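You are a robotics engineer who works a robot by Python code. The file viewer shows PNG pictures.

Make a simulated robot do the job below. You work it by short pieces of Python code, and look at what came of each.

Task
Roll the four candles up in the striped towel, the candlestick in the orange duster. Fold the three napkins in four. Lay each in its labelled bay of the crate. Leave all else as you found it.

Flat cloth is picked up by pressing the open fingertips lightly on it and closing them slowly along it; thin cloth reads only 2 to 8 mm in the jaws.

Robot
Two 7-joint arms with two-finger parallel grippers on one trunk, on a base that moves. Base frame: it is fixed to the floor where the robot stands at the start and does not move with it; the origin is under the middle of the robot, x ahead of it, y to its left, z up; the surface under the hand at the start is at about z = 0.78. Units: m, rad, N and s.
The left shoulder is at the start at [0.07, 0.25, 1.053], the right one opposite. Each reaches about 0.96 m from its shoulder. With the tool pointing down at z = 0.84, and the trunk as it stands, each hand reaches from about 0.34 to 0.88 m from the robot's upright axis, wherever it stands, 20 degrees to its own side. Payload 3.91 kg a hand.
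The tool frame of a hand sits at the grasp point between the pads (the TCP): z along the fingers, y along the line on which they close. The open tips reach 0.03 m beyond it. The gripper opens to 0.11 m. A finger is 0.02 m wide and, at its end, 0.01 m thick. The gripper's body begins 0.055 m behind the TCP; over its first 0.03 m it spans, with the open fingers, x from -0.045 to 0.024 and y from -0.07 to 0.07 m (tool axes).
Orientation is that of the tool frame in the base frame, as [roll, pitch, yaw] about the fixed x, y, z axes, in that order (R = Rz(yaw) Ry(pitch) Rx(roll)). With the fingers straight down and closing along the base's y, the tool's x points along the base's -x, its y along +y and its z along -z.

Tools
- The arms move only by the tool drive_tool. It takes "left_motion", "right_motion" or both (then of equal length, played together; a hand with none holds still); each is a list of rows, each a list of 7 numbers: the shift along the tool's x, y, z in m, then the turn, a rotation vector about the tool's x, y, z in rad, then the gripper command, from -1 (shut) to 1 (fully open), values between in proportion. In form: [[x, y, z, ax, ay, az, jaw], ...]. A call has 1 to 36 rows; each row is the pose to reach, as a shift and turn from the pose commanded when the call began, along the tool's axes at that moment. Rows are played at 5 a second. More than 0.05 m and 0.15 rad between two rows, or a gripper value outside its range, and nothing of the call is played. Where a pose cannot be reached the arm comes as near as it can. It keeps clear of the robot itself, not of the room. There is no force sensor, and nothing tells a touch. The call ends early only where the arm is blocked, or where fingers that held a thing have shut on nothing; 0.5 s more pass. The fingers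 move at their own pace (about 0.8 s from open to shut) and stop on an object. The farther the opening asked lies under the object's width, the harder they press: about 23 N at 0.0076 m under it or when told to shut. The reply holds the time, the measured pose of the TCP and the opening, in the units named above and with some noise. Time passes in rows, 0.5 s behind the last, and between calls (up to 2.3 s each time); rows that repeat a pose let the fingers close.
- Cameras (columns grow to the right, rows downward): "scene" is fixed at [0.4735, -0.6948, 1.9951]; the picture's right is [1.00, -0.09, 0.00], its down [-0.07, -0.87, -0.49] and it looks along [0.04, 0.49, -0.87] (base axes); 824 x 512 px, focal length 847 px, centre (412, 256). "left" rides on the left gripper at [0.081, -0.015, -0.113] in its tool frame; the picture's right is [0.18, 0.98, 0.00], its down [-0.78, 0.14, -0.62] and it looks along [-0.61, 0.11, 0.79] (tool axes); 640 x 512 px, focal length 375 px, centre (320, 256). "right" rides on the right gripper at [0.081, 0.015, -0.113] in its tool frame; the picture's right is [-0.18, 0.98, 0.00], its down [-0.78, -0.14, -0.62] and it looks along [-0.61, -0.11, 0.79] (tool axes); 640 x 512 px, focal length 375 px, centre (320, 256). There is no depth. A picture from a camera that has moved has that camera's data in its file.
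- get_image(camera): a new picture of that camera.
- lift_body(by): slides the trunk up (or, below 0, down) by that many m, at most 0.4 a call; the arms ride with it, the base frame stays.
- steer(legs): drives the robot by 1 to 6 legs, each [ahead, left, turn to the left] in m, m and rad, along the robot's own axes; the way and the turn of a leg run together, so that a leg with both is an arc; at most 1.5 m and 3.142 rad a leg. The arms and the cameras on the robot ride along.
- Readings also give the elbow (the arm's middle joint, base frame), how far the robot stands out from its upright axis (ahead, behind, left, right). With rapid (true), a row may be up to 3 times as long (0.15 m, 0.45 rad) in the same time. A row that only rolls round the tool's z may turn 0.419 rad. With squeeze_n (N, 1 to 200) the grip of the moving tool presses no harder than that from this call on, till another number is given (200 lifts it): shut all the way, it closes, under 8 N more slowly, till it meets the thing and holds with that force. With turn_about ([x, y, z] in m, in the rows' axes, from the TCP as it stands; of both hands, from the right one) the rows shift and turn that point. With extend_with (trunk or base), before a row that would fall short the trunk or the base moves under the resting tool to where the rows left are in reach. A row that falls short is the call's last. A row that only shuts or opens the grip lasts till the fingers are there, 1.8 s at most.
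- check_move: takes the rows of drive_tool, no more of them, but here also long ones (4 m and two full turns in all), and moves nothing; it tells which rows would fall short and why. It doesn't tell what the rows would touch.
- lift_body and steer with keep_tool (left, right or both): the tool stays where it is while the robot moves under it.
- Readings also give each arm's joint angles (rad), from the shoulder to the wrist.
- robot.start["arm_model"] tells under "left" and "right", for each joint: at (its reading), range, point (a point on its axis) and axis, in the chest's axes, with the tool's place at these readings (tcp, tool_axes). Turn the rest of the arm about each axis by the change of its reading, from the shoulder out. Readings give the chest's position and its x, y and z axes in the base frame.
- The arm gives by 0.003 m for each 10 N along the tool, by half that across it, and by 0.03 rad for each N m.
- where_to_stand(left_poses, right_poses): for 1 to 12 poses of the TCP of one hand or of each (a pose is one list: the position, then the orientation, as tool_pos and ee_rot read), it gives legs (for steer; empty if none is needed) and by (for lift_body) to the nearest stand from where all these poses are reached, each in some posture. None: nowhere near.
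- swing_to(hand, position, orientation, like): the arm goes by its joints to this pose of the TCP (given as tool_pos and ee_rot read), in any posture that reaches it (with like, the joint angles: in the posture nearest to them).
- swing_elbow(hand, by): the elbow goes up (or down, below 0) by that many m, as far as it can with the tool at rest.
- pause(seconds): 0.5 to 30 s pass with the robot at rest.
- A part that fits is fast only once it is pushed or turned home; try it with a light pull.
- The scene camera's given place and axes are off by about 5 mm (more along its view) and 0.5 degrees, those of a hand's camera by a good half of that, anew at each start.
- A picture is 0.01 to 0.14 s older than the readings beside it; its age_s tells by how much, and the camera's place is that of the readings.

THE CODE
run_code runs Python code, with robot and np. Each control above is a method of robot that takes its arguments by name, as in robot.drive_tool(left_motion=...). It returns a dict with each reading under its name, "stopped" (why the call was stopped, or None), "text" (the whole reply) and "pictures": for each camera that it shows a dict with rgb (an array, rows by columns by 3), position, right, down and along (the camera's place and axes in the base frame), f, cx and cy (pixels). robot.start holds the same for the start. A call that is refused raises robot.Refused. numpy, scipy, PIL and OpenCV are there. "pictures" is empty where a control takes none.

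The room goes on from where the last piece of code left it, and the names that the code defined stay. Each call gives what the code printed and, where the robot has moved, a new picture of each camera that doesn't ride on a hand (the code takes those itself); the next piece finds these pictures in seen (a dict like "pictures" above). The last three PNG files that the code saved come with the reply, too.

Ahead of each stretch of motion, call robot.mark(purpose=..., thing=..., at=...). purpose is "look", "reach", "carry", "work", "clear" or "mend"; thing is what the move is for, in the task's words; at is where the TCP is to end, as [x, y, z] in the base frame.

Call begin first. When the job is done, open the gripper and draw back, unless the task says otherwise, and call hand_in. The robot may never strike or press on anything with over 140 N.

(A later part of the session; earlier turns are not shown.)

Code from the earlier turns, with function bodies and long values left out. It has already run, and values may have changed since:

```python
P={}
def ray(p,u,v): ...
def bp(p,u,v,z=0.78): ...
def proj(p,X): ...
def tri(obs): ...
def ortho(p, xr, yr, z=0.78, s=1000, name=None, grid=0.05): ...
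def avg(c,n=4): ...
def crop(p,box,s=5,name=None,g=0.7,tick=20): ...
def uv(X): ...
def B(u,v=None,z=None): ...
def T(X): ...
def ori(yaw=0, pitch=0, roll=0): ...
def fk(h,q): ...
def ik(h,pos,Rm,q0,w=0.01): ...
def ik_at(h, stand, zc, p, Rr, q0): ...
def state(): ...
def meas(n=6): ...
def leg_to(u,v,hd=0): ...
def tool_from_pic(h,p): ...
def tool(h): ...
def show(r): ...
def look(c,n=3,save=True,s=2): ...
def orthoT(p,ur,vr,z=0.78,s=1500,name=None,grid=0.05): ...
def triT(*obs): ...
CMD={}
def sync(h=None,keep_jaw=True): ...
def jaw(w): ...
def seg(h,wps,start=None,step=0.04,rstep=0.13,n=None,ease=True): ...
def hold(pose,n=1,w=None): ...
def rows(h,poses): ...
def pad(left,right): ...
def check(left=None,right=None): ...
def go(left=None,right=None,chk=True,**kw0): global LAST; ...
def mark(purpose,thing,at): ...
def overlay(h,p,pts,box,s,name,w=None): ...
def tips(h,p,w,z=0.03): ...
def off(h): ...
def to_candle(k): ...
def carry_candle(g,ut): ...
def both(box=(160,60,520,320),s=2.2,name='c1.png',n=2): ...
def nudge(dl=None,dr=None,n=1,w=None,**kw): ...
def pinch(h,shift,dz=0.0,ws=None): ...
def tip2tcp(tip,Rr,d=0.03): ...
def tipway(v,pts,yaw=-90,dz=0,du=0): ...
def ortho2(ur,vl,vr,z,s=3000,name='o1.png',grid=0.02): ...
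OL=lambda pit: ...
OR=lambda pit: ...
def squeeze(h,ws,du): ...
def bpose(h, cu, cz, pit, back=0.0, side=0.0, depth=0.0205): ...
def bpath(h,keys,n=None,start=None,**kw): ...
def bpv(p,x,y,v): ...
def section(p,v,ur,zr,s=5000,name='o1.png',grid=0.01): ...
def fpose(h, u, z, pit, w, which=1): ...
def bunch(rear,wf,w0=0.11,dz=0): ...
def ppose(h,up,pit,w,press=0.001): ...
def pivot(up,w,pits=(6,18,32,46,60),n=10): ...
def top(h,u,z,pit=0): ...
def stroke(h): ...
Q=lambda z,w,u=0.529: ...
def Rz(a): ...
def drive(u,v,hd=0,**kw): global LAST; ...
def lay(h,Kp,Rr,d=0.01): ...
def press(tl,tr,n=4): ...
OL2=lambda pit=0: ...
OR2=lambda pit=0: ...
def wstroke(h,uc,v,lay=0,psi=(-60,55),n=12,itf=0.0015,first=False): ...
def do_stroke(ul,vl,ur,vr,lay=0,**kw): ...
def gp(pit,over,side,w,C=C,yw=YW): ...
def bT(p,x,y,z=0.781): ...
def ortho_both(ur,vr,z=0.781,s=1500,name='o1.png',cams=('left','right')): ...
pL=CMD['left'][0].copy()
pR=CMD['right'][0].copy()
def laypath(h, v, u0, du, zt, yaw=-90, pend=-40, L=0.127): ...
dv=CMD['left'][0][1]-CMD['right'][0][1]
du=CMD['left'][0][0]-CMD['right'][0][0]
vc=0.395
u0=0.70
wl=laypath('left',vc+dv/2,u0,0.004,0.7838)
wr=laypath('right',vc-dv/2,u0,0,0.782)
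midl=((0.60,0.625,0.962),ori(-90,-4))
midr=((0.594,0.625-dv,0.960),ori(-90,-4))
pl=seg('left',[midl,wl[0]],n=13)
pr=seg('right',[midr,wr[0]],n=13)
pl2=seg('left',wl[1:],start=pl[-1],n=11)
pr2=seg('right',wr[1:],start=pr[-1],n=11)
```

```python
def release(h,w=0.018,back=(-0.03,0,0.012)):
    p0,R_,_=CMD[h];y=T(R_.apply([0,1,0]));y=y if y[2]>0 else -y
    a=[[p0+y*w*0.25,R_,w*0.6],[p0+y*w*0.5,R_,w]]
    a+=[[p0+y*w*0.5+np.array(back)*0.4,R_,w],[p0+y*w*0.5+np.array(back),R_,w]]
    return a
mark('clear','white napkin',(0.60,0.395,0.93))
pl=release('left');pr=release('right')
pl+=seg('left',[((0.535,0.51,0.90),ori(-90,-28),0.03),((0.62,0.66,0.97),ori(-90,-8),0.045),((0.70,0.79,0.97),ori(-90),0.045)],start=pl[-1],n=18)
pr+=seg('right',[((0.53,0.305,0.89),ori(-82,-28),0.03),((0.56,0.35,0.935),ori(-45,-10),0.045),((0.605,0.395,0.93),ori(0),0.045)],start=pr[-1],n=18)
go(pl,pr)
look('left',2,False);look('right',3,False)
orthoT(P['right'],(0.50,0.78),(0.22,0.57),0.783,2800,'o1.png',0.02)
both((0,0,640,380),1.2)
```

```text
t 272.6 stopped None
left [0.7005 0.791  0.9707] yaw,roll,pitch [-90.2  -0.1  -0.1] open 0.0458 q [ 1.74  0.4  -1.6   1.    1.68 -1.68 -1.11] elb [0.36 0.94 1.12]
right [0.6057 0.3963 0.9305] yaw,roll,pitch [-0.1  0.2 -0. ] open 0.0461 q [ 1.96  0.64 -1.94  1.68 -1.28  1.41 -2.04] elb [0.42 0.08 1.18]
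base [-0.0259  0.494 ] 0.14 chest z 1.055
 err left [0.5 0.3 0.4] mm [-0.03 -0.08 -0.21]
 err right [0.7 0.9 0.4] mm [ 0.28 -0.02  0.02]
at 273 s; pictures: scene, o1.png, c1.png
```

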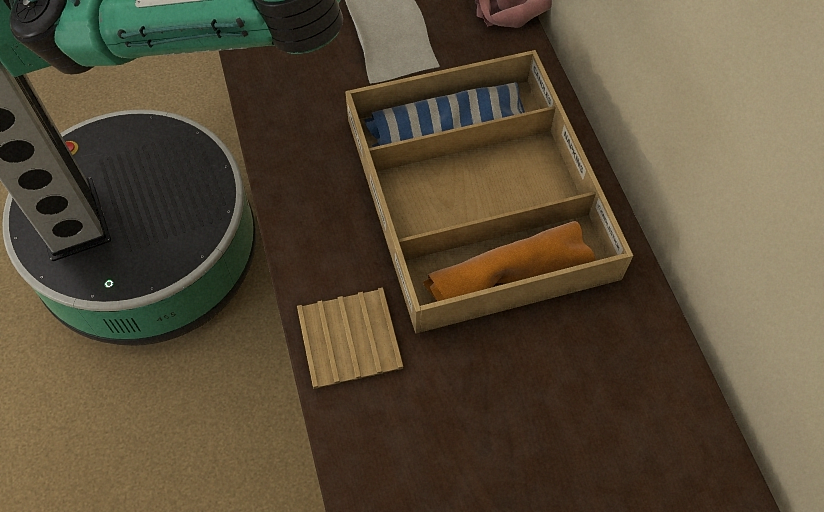

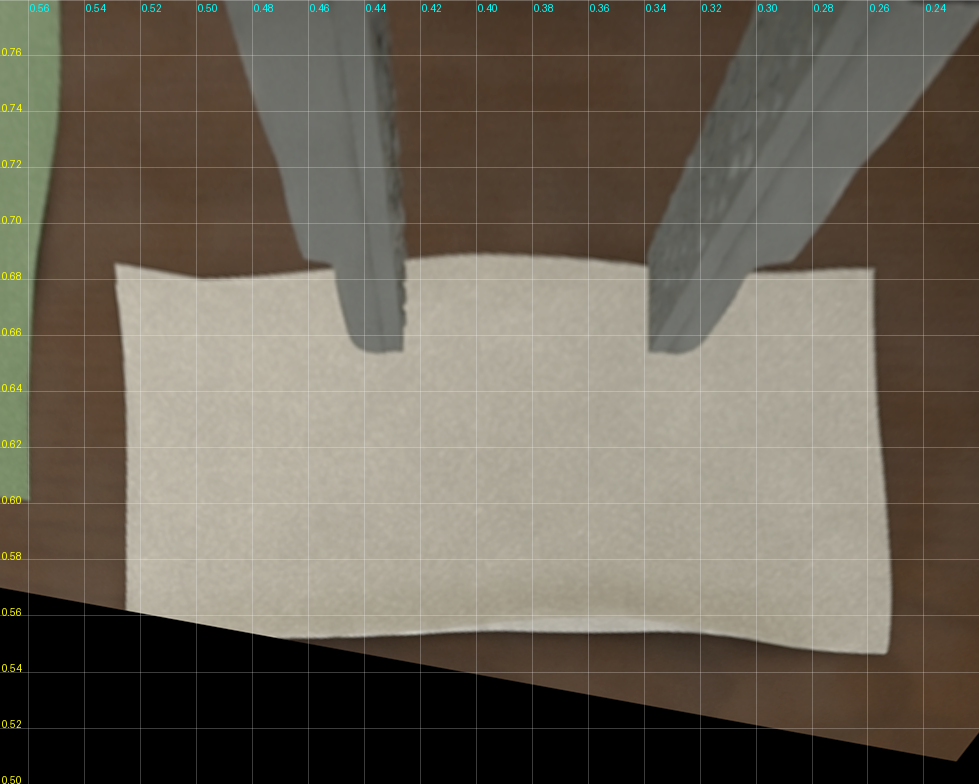

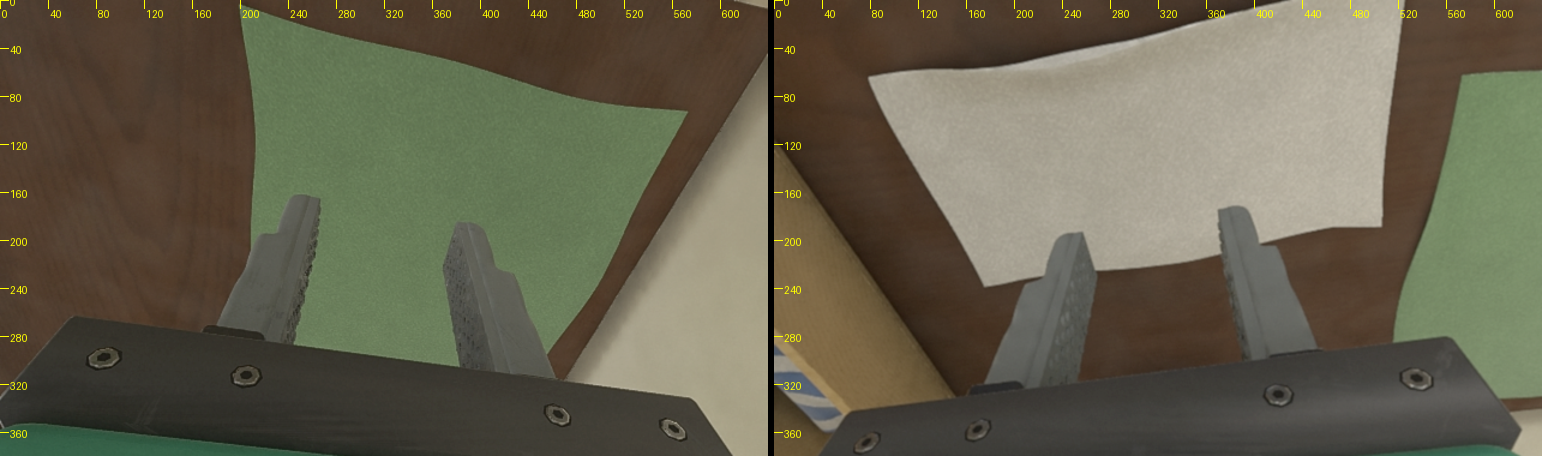

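```python
mark('reach','white napkin',(0.615,0.3905,0.812))
sync('right');CMD['right'][2]=0.045
tr=np.array([0.615,0.3905,0.8105])
pr=seg('right',[(tr+[0,0,0.013],ori(0),0.05)],step=0.035);pr+=seg('right',[(tr,)],start=pr[-1],n=3,ease=False)
go(None,pr)
e=off('right')[2];print(e)
look('right',2,True,1.6)
```

```text
t 274.5 stopped None
left [0.7004 0.7915 0.9707] yaw,roll,pitch [-90.1  -0.1  -0.2] open 0.0458 q [ 1.74  0.4  -1.6   1.    1.68 -1.68 -1.11] elb [0.36 0.94 1.12]
right [0.6148 0.3905 0.8126] yaw,roll,pitch [-0.1 -0.2  0. ] open 0.049 q [ 1.8   0.62 -2.03  1.66 -1.4   1.23 -2.03] elb [0.44 0.09 1.12]
base [-0.0259  0.494 ] 0.14 chest z 1.0555
 err left [0.5 0.8 0.4] mm [-0.   -0.14 -0.13]
 err right [-0.2 -0.4  1.6] mm [-0.04  0.02 -0.09]
0.0015831012208679107
at 274 s; pictures: scene, right.png
```

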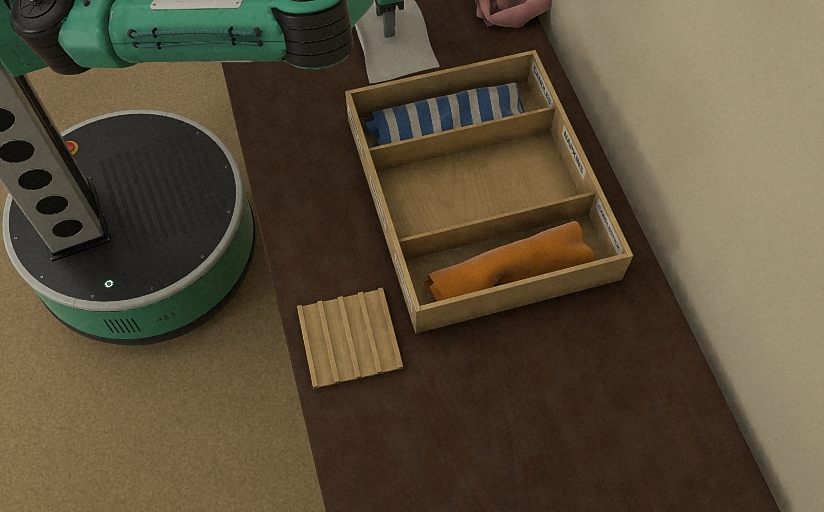

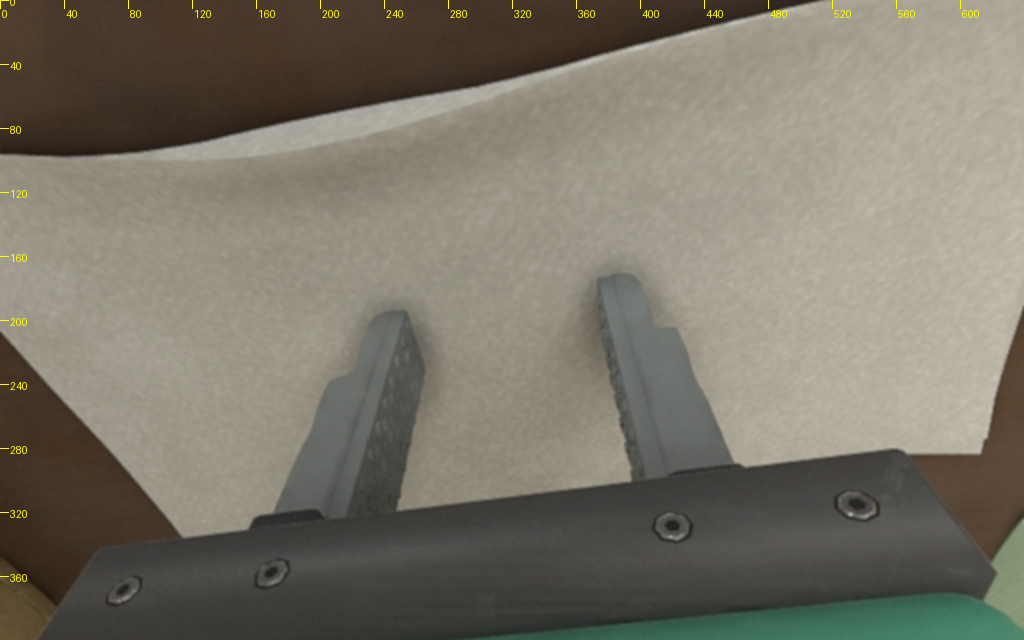

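```python
go(None,pinch('right',[0,0,0],e-0.002,ws=[0.043,0.036,0.029,0.022,0.014,0,0]))
look('right',2,True,1.6);look('scene',3,False);crop(P['scene'],(320,0,480,100),7,'scene.png',g=0.8,tick=20)
```

```text
t 281.2 stopped None
left [0.7008 0.7918 0.9704] yaw,roll,pitch [-90.1  -0.1  -0.1] open 0.0458 q [ 1.74  0.4  -1.6   1.    1.68 -1.68 -1.11] elb [0.36 0.94 1.12]
right [0.6154 0.3905 0.8125] yaw,roll,pitch [-0.2 -0.3  0. ] open 0.0035 q [ 1.8   0.61 -2.03  1.65 -1.4   1.24 -2.03] elb [0.44 0.09 1.12]
base [-0.0259  0.494 ] 0.14 chest z 1.0554
 err left [ 0.9  1.1 -0. ] mm [-0.03 -0.13 -0.13]
 err right [ 0.5 -0.2  2.1] mm [-0.18 -0.04 -0.09]
at 281 s; pictures: scene, right.png, scene.png
```

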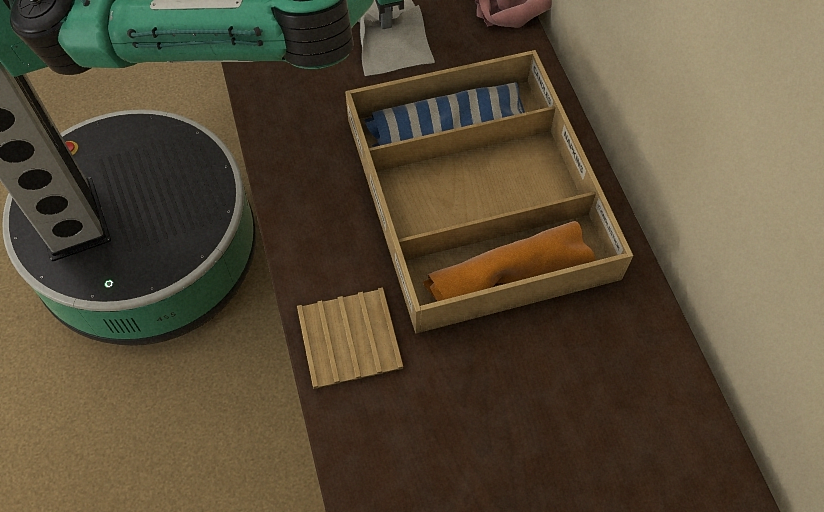

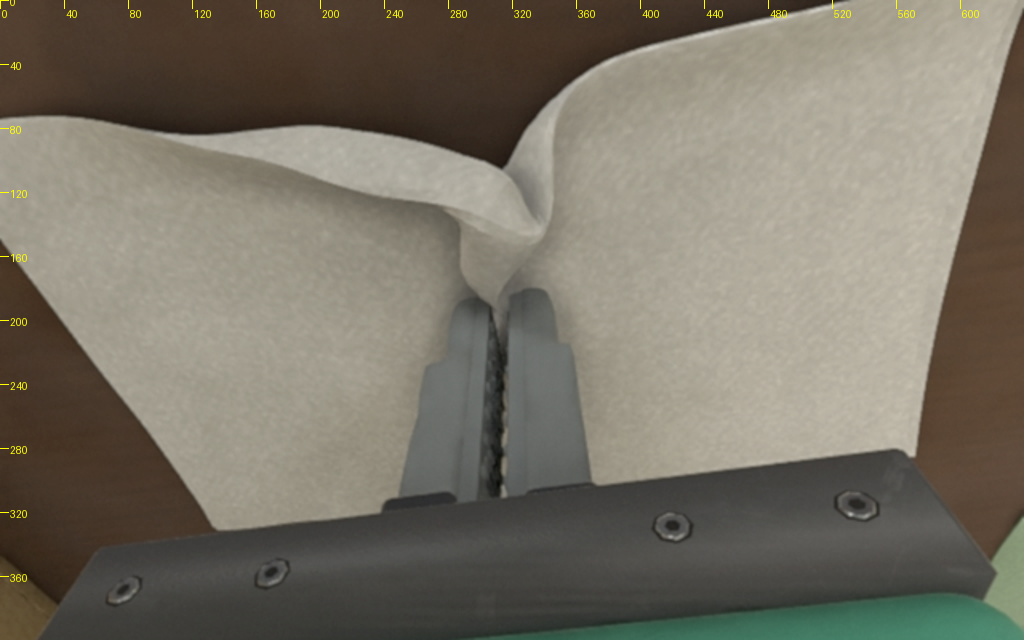

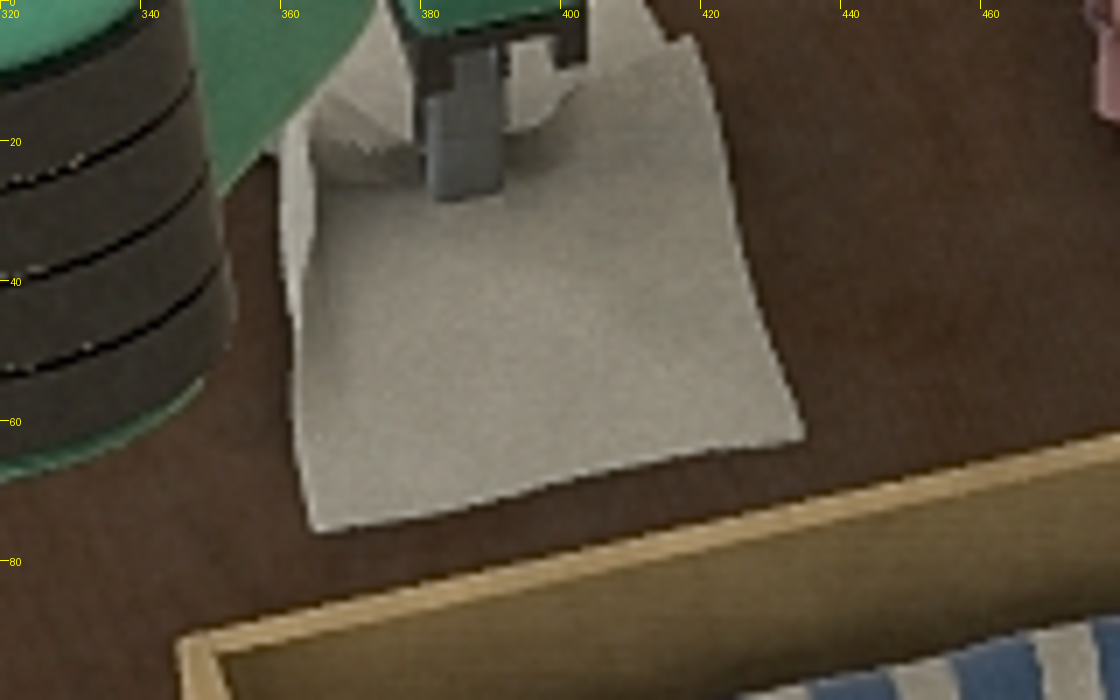

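```python
mark('carry','white napkin',(0.66,-0.032,0.83))
pR=CMD['right'][0].copy()
go(None,seg('right',[(pR+[0,0,0.03],),(pR+[0,0,0.15],)],step=0.02))
look('right',2,True,1.6);look('scene',3,False);crop(P['scene'],(300,0,480,100),6,'scene.png',g=0.8,tick=20)
```

```text
t 284.0 stopped None
left [0.701  0.7915 0.9703] yaw,roll,pitch [-90.1  -0.1  -0.1] open 0.0458 q [ 1.74  0.4  -1.6   1.    1.68 -1.68 -1.11] elb [0.36 0.94 1.12]
right [0.6158 0.3902 0.9605] yaw,roll,pitch [-0.1 -0.4  0. ] open 0.0032 q [ 2.    0.63 -1.92  1.63 -1.24  1.47 -2.08] elb [0.41 0.08 1.19]
base [-0.0259  0.494 ] 0.14 chest z 1.0552
 err left [ 1.   0.8 -0.1] mm [-0.01 -0.12 -0.13]
 err right [ 0.9 -0.6 -0.3] mm [-0.33  0.01 -0.03]
at 285 s; pictures: scene, right.png, scene.png
```

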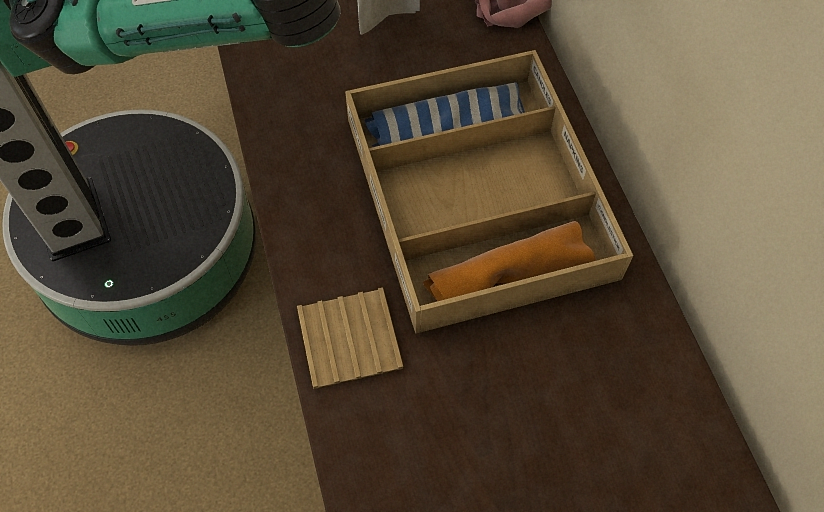

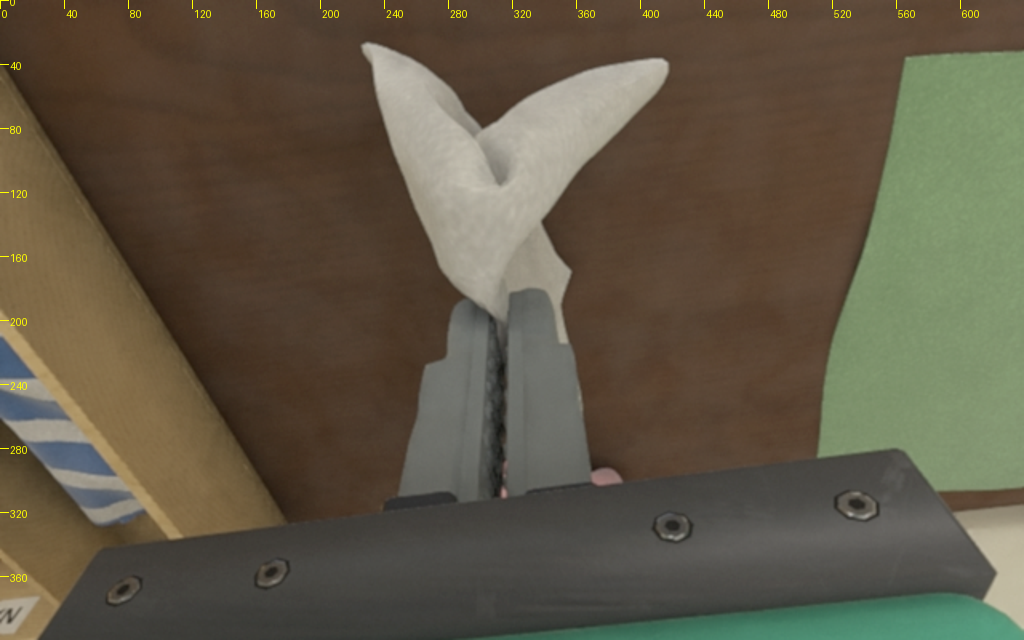

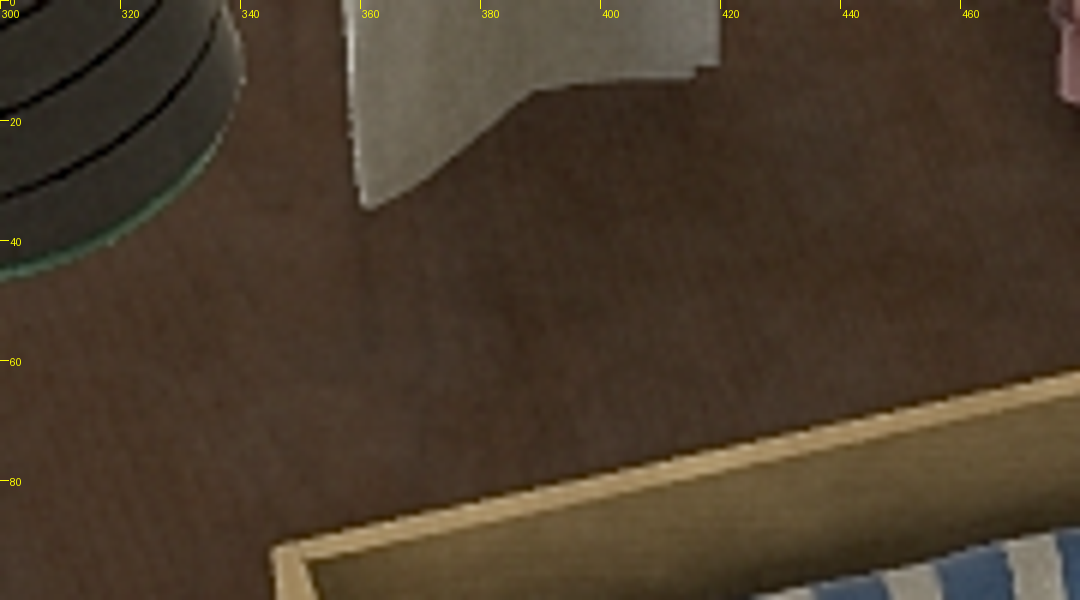

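```python
Rp=P['right'];S=P['scene']
print(triT((Rp,228,28),(S,361,34)))
for z in (0.80,0.82,0.84):
    print(z,[bT(Rp,x,y,z).round(3).tolist() for x,y in [(228,28),(416,40),(357,170),(354,214)]])
for z in (0.88,0.90,0.92):
    print(z,[bT(Rp,x,y,z).round(3).tolist() for x,y in [(300,83),(312,114),(275,165)]])
print([bpv(S,x,y,0.39).round(3) for x,y in [(419,11),(416,13),(389,15)]])
crop(Rp,(200,0,460,240),4,'right.png',g=1.0,tick=20)
look('left',2,True,1.5)
```

```text
(array([0.5536, 0.3483, 0.8279]), [array([-0.,  0.]), array([-0. , -0.1])])
0.8 [[0.556, 0.342, 0.8], [0.583, 0.457, 0.8], [0.665, 0.41, 0.8], [0.704, 0.402, 0.8]]
0.82 [[0.554, 0.346, 0.82], [0.58, 0.453, 0.82], [0.655, 0.409, 0.82], [0.692, 0.403, 0.82]]
0.84 [[0.553, 0.351, 0.84], [0.576, 0.45, 0.84], [0.646, 0.409, 0.84], [0.68, 0.403, 0.84]]
0.88 [[0.577, 0.387, 0.88], [0.593, 0.39, 0.88], [0.616, 0.365, 0.88]]
0.9 [[0.573, 0.389, 0.9], [0.587, 0.392, 0.9], [0.608, 0.369, 0.9]]
0.92 [[0.569, 0.391, 0.92], [0.581, 0.393, 0.92], [0.599, 0.373, 0.92]]
[array([0.678, 0.39 , 0.813]), array([0.672, 0.39 , 0.809]), array([0.619, 0.39 , 0.819])]
at 285 s; pictures: right.png, left.png
```

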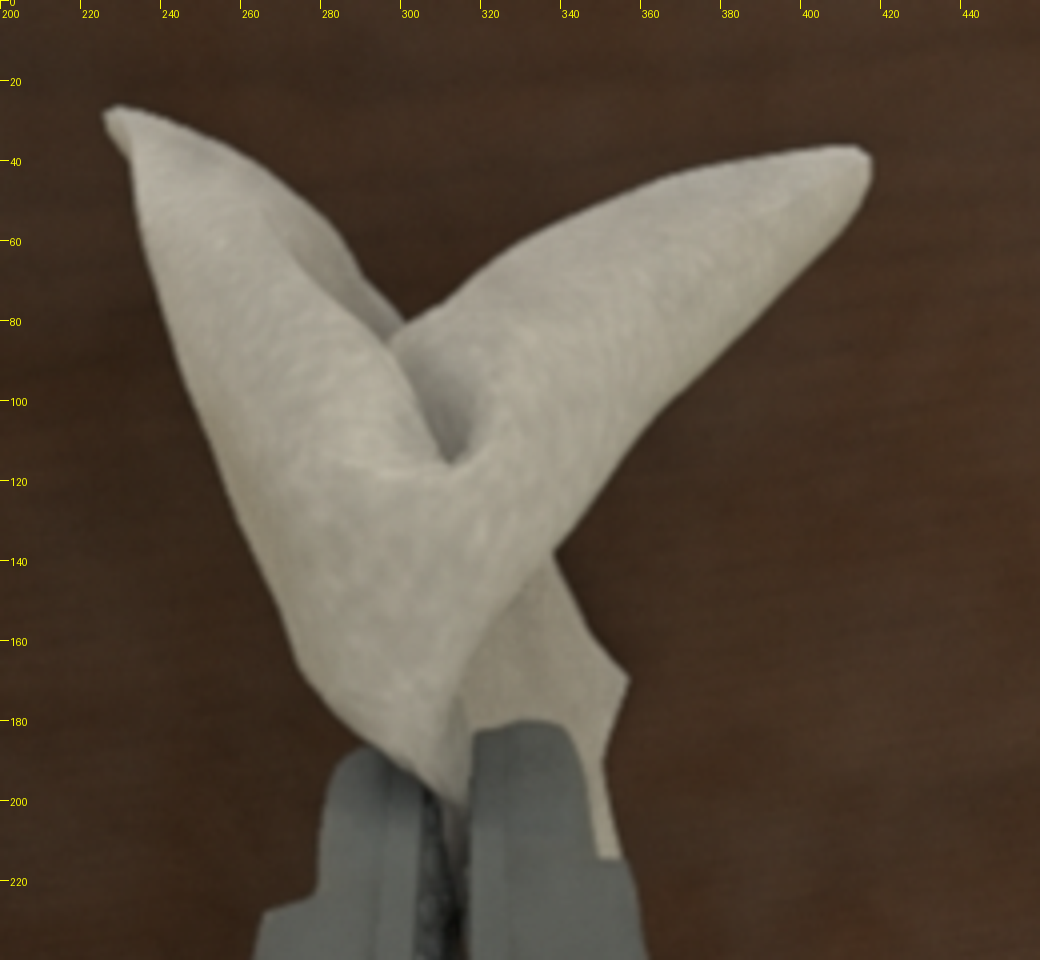

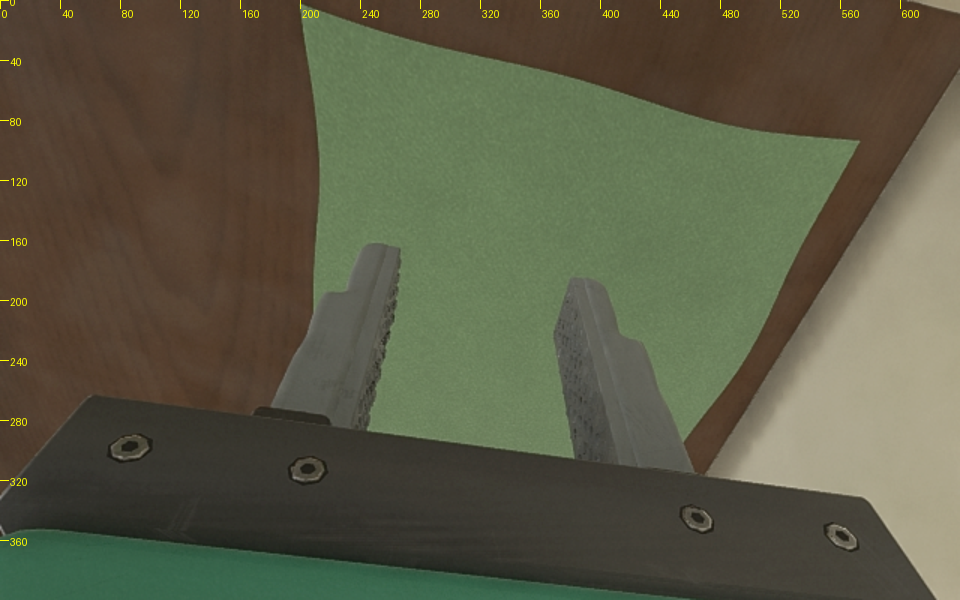

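```python
def tp(tip,yaw,pit,roll=0,w=None):
    Rr=ori(yaw,pit,roll);return (tip2tcp(tip,Rr),Rr,w)
wps=[tp((0.63,0.34,0.995),-15,-3),tp((0.70,0.17,1.012),-55,-15),tp((0.765,0.0,1.005),-86,-27),tp((0.775,-0.032,0.975),-90,-30)]
pr=seg('right',wps,step=0.035)
print(len(pr),check(None,pr))
go(None,pr)
look('right',2,True,1.6);look('scene',3,False);crop(P['scene'],(340,40,640,260),4,'scene.png',g=0.8,tick=20)
```

```text
16 every row is in reach
t 288.9 stopped None
left [0.7009 0.7909 0.9703] yaw,roll,pitch [-90.1  -0.   -0.1] open 0.0458 q [ 1.74  0.4  -1.6   1.    1.68 -1.68 -1.11] elb [0.36 0.94 1.12]
right [ 0.7595 -0.0326  1.0025] yaw,roll,pitch [-89.9  -0.3 -30.1] open 0.0026 q [ 2.08  1.13 -2.04  1.21 -1.48  1.13 -1.38] elb [ 0.29 -0.07  1.14]
base [-0.0259  0.494 ] 0.14 chest z 1.0544
 err left [0.9 0.1 0.1] mm [ 0.03 -0.1  -0.13]
 err right [-1.1 -0.8  0.8] mm [-0.21 -0.01 -0.07]
at 290 s; pictures: scene, right.png, scene.png
```

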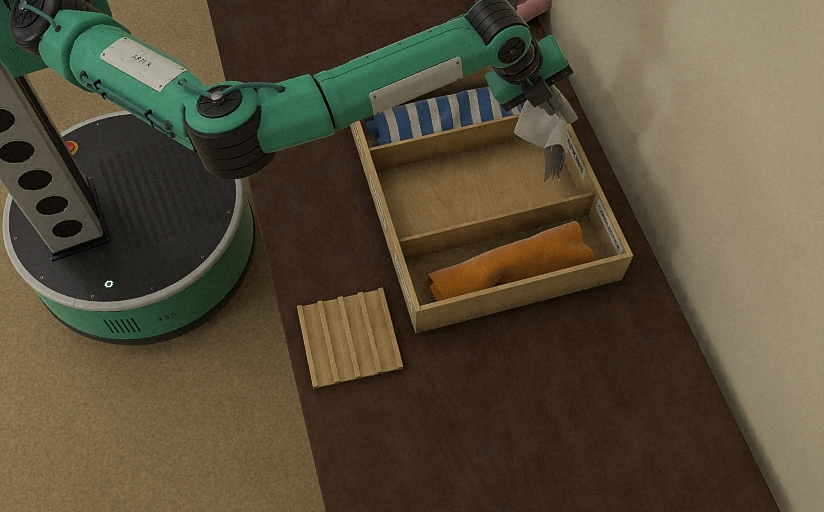

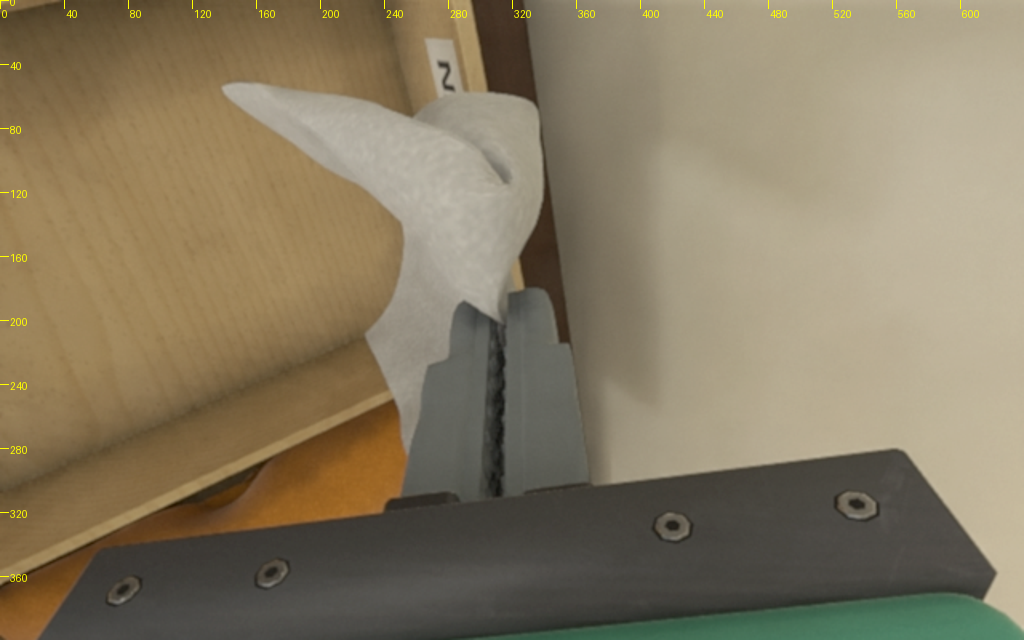

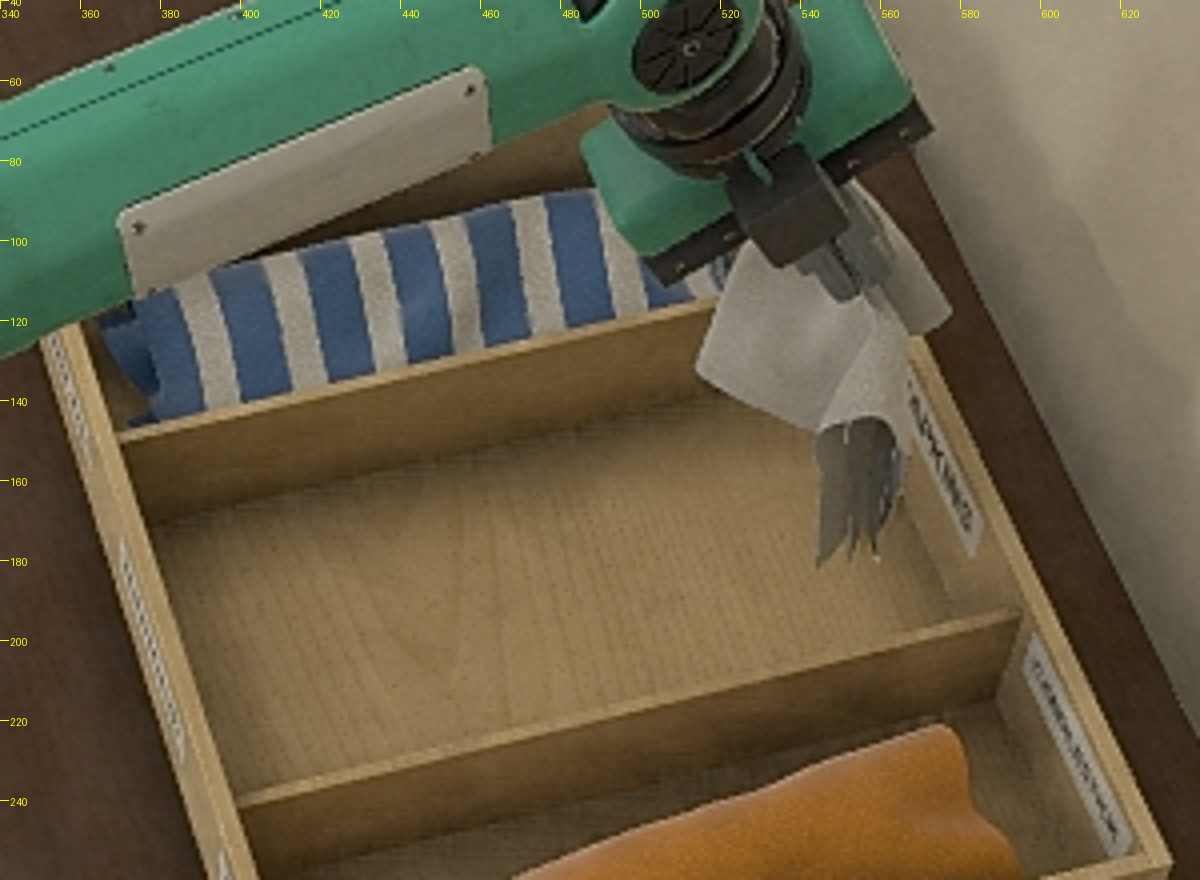

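```python
Rp=P['right'];S=P['scene']
print(triT((Rp,140,56),(S,514,132)))
print(triT((Rp,283,58),(S,577,118)),triT((Rp,300,58),(S,577,118)))
print([bpv(S,x,y,-0.088).round(3) for x,y in [(544,181),(559,180),(553,145)]])
print(triT((Rp,229,208),(S,544,147)))
# crate check in right cam
print([bT(Rp,x,y,z).round(3) for x,y,z in [(0,362,0.856),(245,247,0.856),(0,295,0.788),(225,212,0.788),(302,55,0.862),(292,0,0.862),(0,8,0.856)]])
```

```text
(array([0.7387, 0.0271, 0.8647]), [array([-1.3, -0.2]), array([ 0.3, -0.1])])
(array([0.8258, 0.0081, 0.8849]), [array([23.2, -4.4]), array([-7.9,  3.6])]) (array([0.83  , 0.0068, 0.8876]), [array([14.9, -3.6]), array([-5. ,  2.6])])
[array([ 0.747, -0.088,  0.878]), array([ 0.774, -0.088,  0.87 ]), array([ 0.748, -0.088,  0.972])]
(array([ 0.7507, -0.05  ,  0.9156]), [array([ 8.1, -1. ]), array([-2.8,  0.6])])
[array([ 0.581, -0.116,  0.856]), array([ 0.757, -0.115,  0.856]), array([ 0.58 , -0.106,  0.788]), array([ 0.762, -0.116,  0.788]), array([0.834, 0.004, 0.862]), array([0.834, 0.034, 0.862]), array([0.691, 0.058, 0.856])]
at 290 s; pictures: none, as the robot has not moved
```

```python
vb=-0.030
wps=[tp((u,vb,z),-90,pt) for u,z,pt in [(0.765,0.925,-30),(0.735,0.893,-30),(0.69,0.858,-28),(0.64,0.828,-23),(0.59,0.812,-14),(0.545,0.804,-8)]]
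pr=seg('right',wps,step=0.02)
print(len(pr),min(T(B(p[0])+p[1].apply([0,-0.07,-0.055]))[2] for p in pr))
go(None,pr)
look('right',2,True,1.6);look('scene',3,False);crop(P['scene'],(340,60,640,260),4,'scene.png',g=0.8,tick=20)
```

```text
16 0.8772919251157906
t 293.2 stopped None
left [0.7009 0.7909 0.9703] yaw,roll,pitch [-90.1  -0.   -0.1] open 0.0458 q [ 1.74  0.4  -1.6   1.    1.68 -1.68 -1.11] elb [0.36 0.94 1.12]
right [ 0.5401 -0.0305  0.8363] yaw,roll,pitch [-89.8  -0.1  -7.9] open 0.0026 q [ 1.99  1.56 -2.06  1.78 -1.63  1.36 -1.22] elb [ 0.16 -0.14  1.06]
base [-0.0259  0.494 ] 0.14 chest z 1.0554
 err left [1.  0.1 0.1] mm [ 0.03 -0.1  -0.13]
 err right [-1.5 -1.   1.9] mm [-0.01  0.19  0.2 ]
at 293 s; pictures: scene, right.png, scene.png
```

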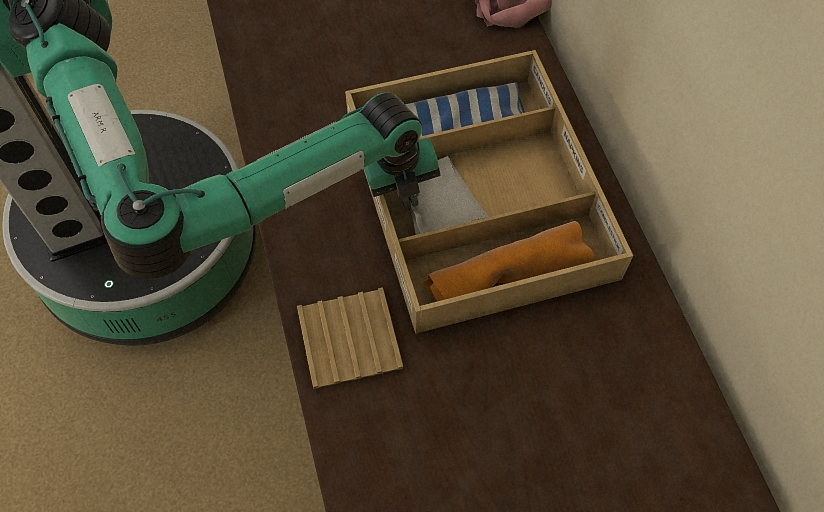

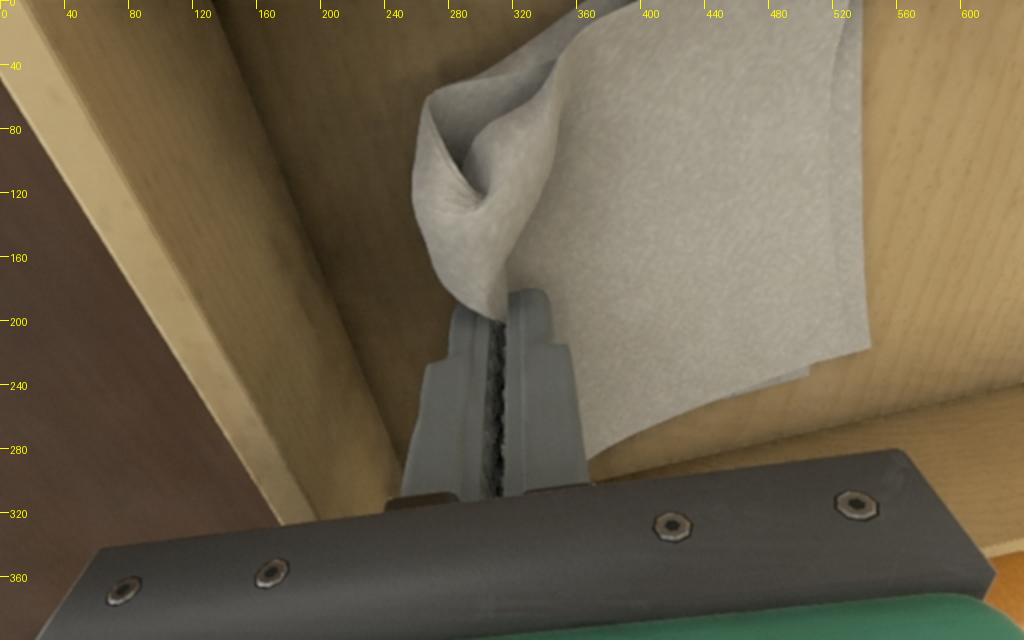

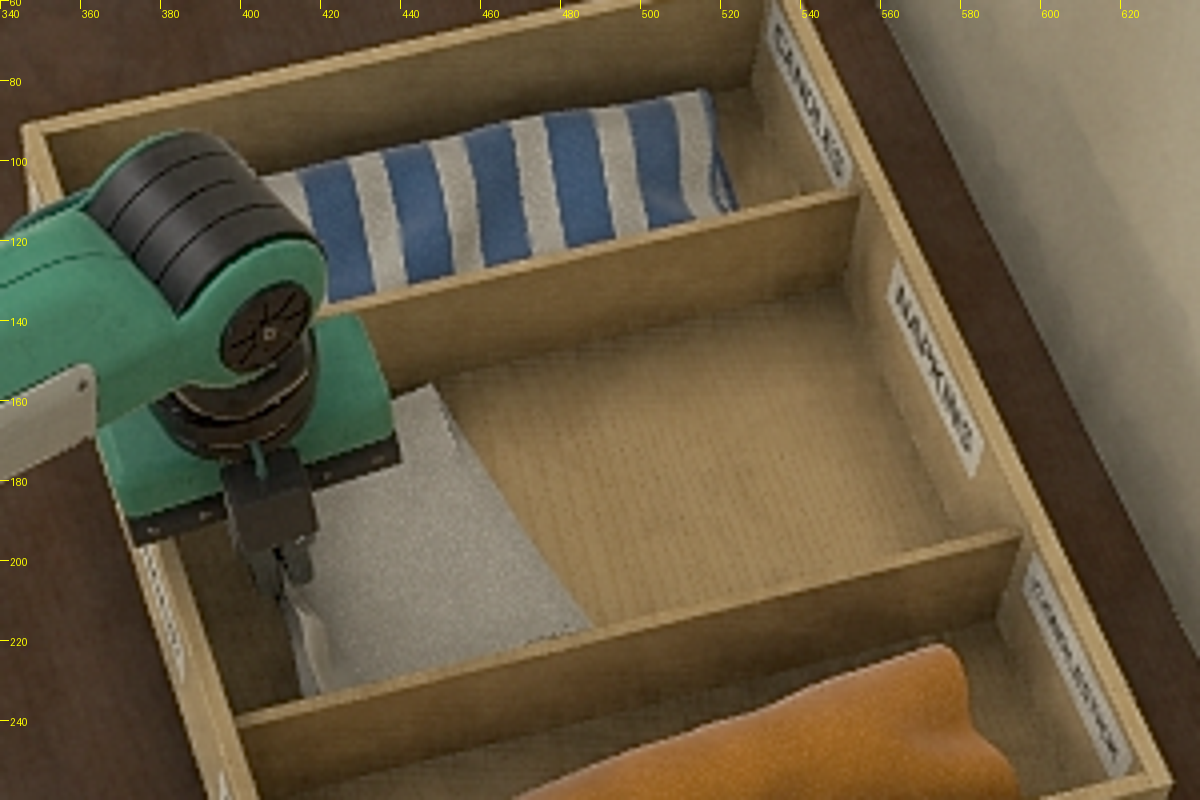

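```python
mark('clear','white napkin',(0.58,-0.01,0.95))
p0,R_,_=CMD['right']
pr=[[p0+[-0.001,0,-0.002],R_,0.012],[p0+[-0.002,0,-0.002],R_,0.02]]
pr+=seg('right',[(p0+[-0.003,0,0.03],ori(-90,-5),0.022),((0.55,-0.02,0.925),ori(-90,0),0.035),((0.57,0.0,0.945),ori(-90),0.045)],start=pr[-1],step=0.025)
go(None,pr)
look('right',2,True,1.6);look('scene',3,False);crop(P['scene'],(340,60,640,260),4,'scene.png',g=0.8,tick=20)
```

```text
t 295.4 stopped None
left [0.7009 0.7907 0.9703] yaw,roll,pitch [-90.1  -0.   -0.1] open 0.0458 q [ 1.74  0.4  -1.6   1.    1.68 -1.68 -1.11] elb [0.36 0.94 1.12]
right [ 0.5696 -0.0001  0.9469] yaw,roll,pitch [-90.2  -0.1  -0.1] open 0.0447 q [ 2.16  1.38 -2.04  1.64 -1.46  1.66 -1.18] elb [ 0.22 -0.12  1.1 ]
base [-0.0259  0.494 ] 0.14 chest z 1.056
 err left [ 0.9 -0.   0.1] mm [ 0.04 -0.1  -0.14]
 err right [-0.9 -0.6  1.3] mm [-0.04 -0.02 -0.12]
at 295 s; pictures: scene, right.png, scene.png
```

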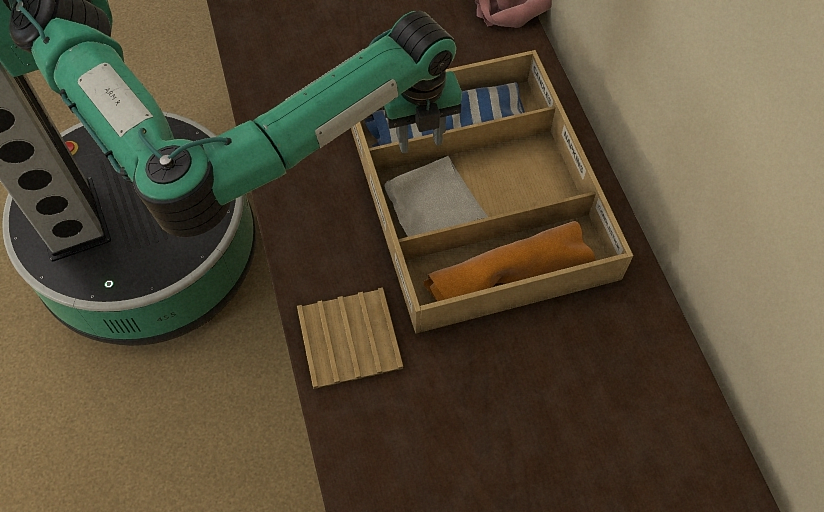

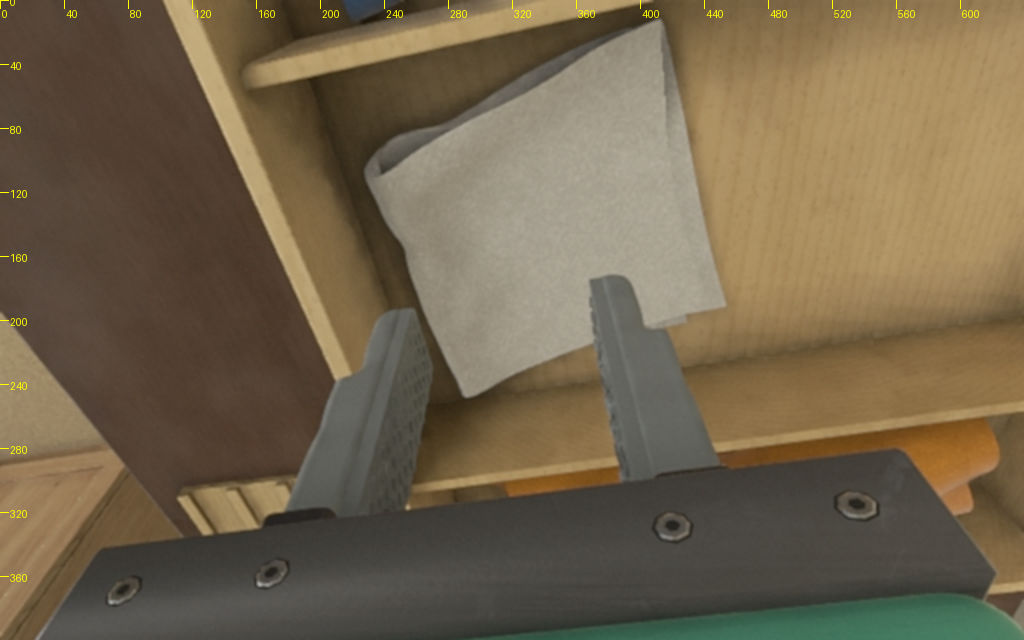

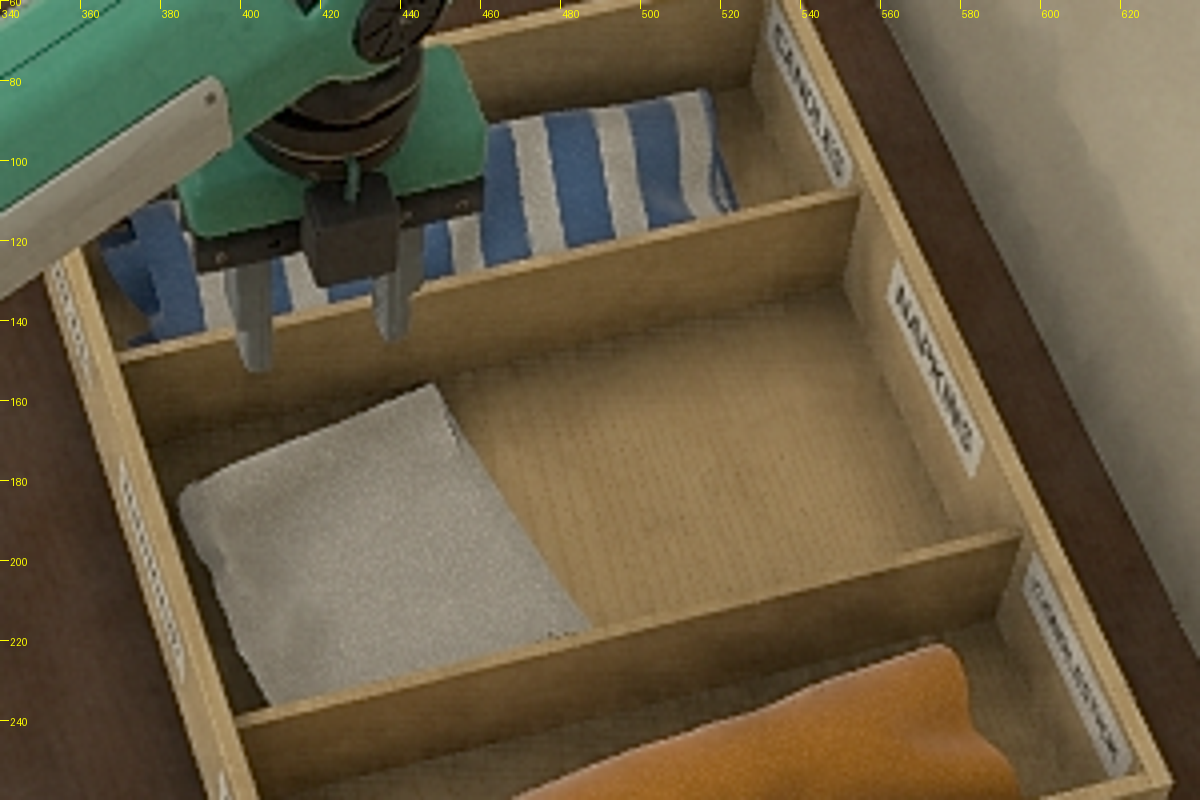

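```python
Rp=P['right'];S=P['scene'];W1R=Rp;W1S=S
print(triT((Rp,238,110),(S,385.5,183)))
print(triT((Rp,413,13),(S,448,155.7)))
print([bT(Rp,x,y,0.795).round(3) for x,y in [(413,13),(453,191),(428,197),(292,248),(253,153)]])
orthoT(Rp,(0.48,0.70),(-0.13,0.07),0.795,4000,'o1.png',0.02)
crop(Rp,(210,0,470,260),4,'right.png',g=0.9,tick=20)
```

```text
(array([0.5158, 0.019 , 0.8136]), [array([-6.7, -1.3]), array([2.4, 0.4])])
(array([0.6316, 0.0494, 0.8092]), [array([-0.3,  0.1]), array([ 0.1, -0.1])])
[array([0.634, 0.048, 0.795]), array([ 0.662, -0.077,  0.795]), array([ 0.642, -0.079,  0.795]), array([ 0.525, -0.109,  0.795]), array([ 0.516, -0.019,  0.795])]
at 295 s; pictures: o1.png, right.png
```

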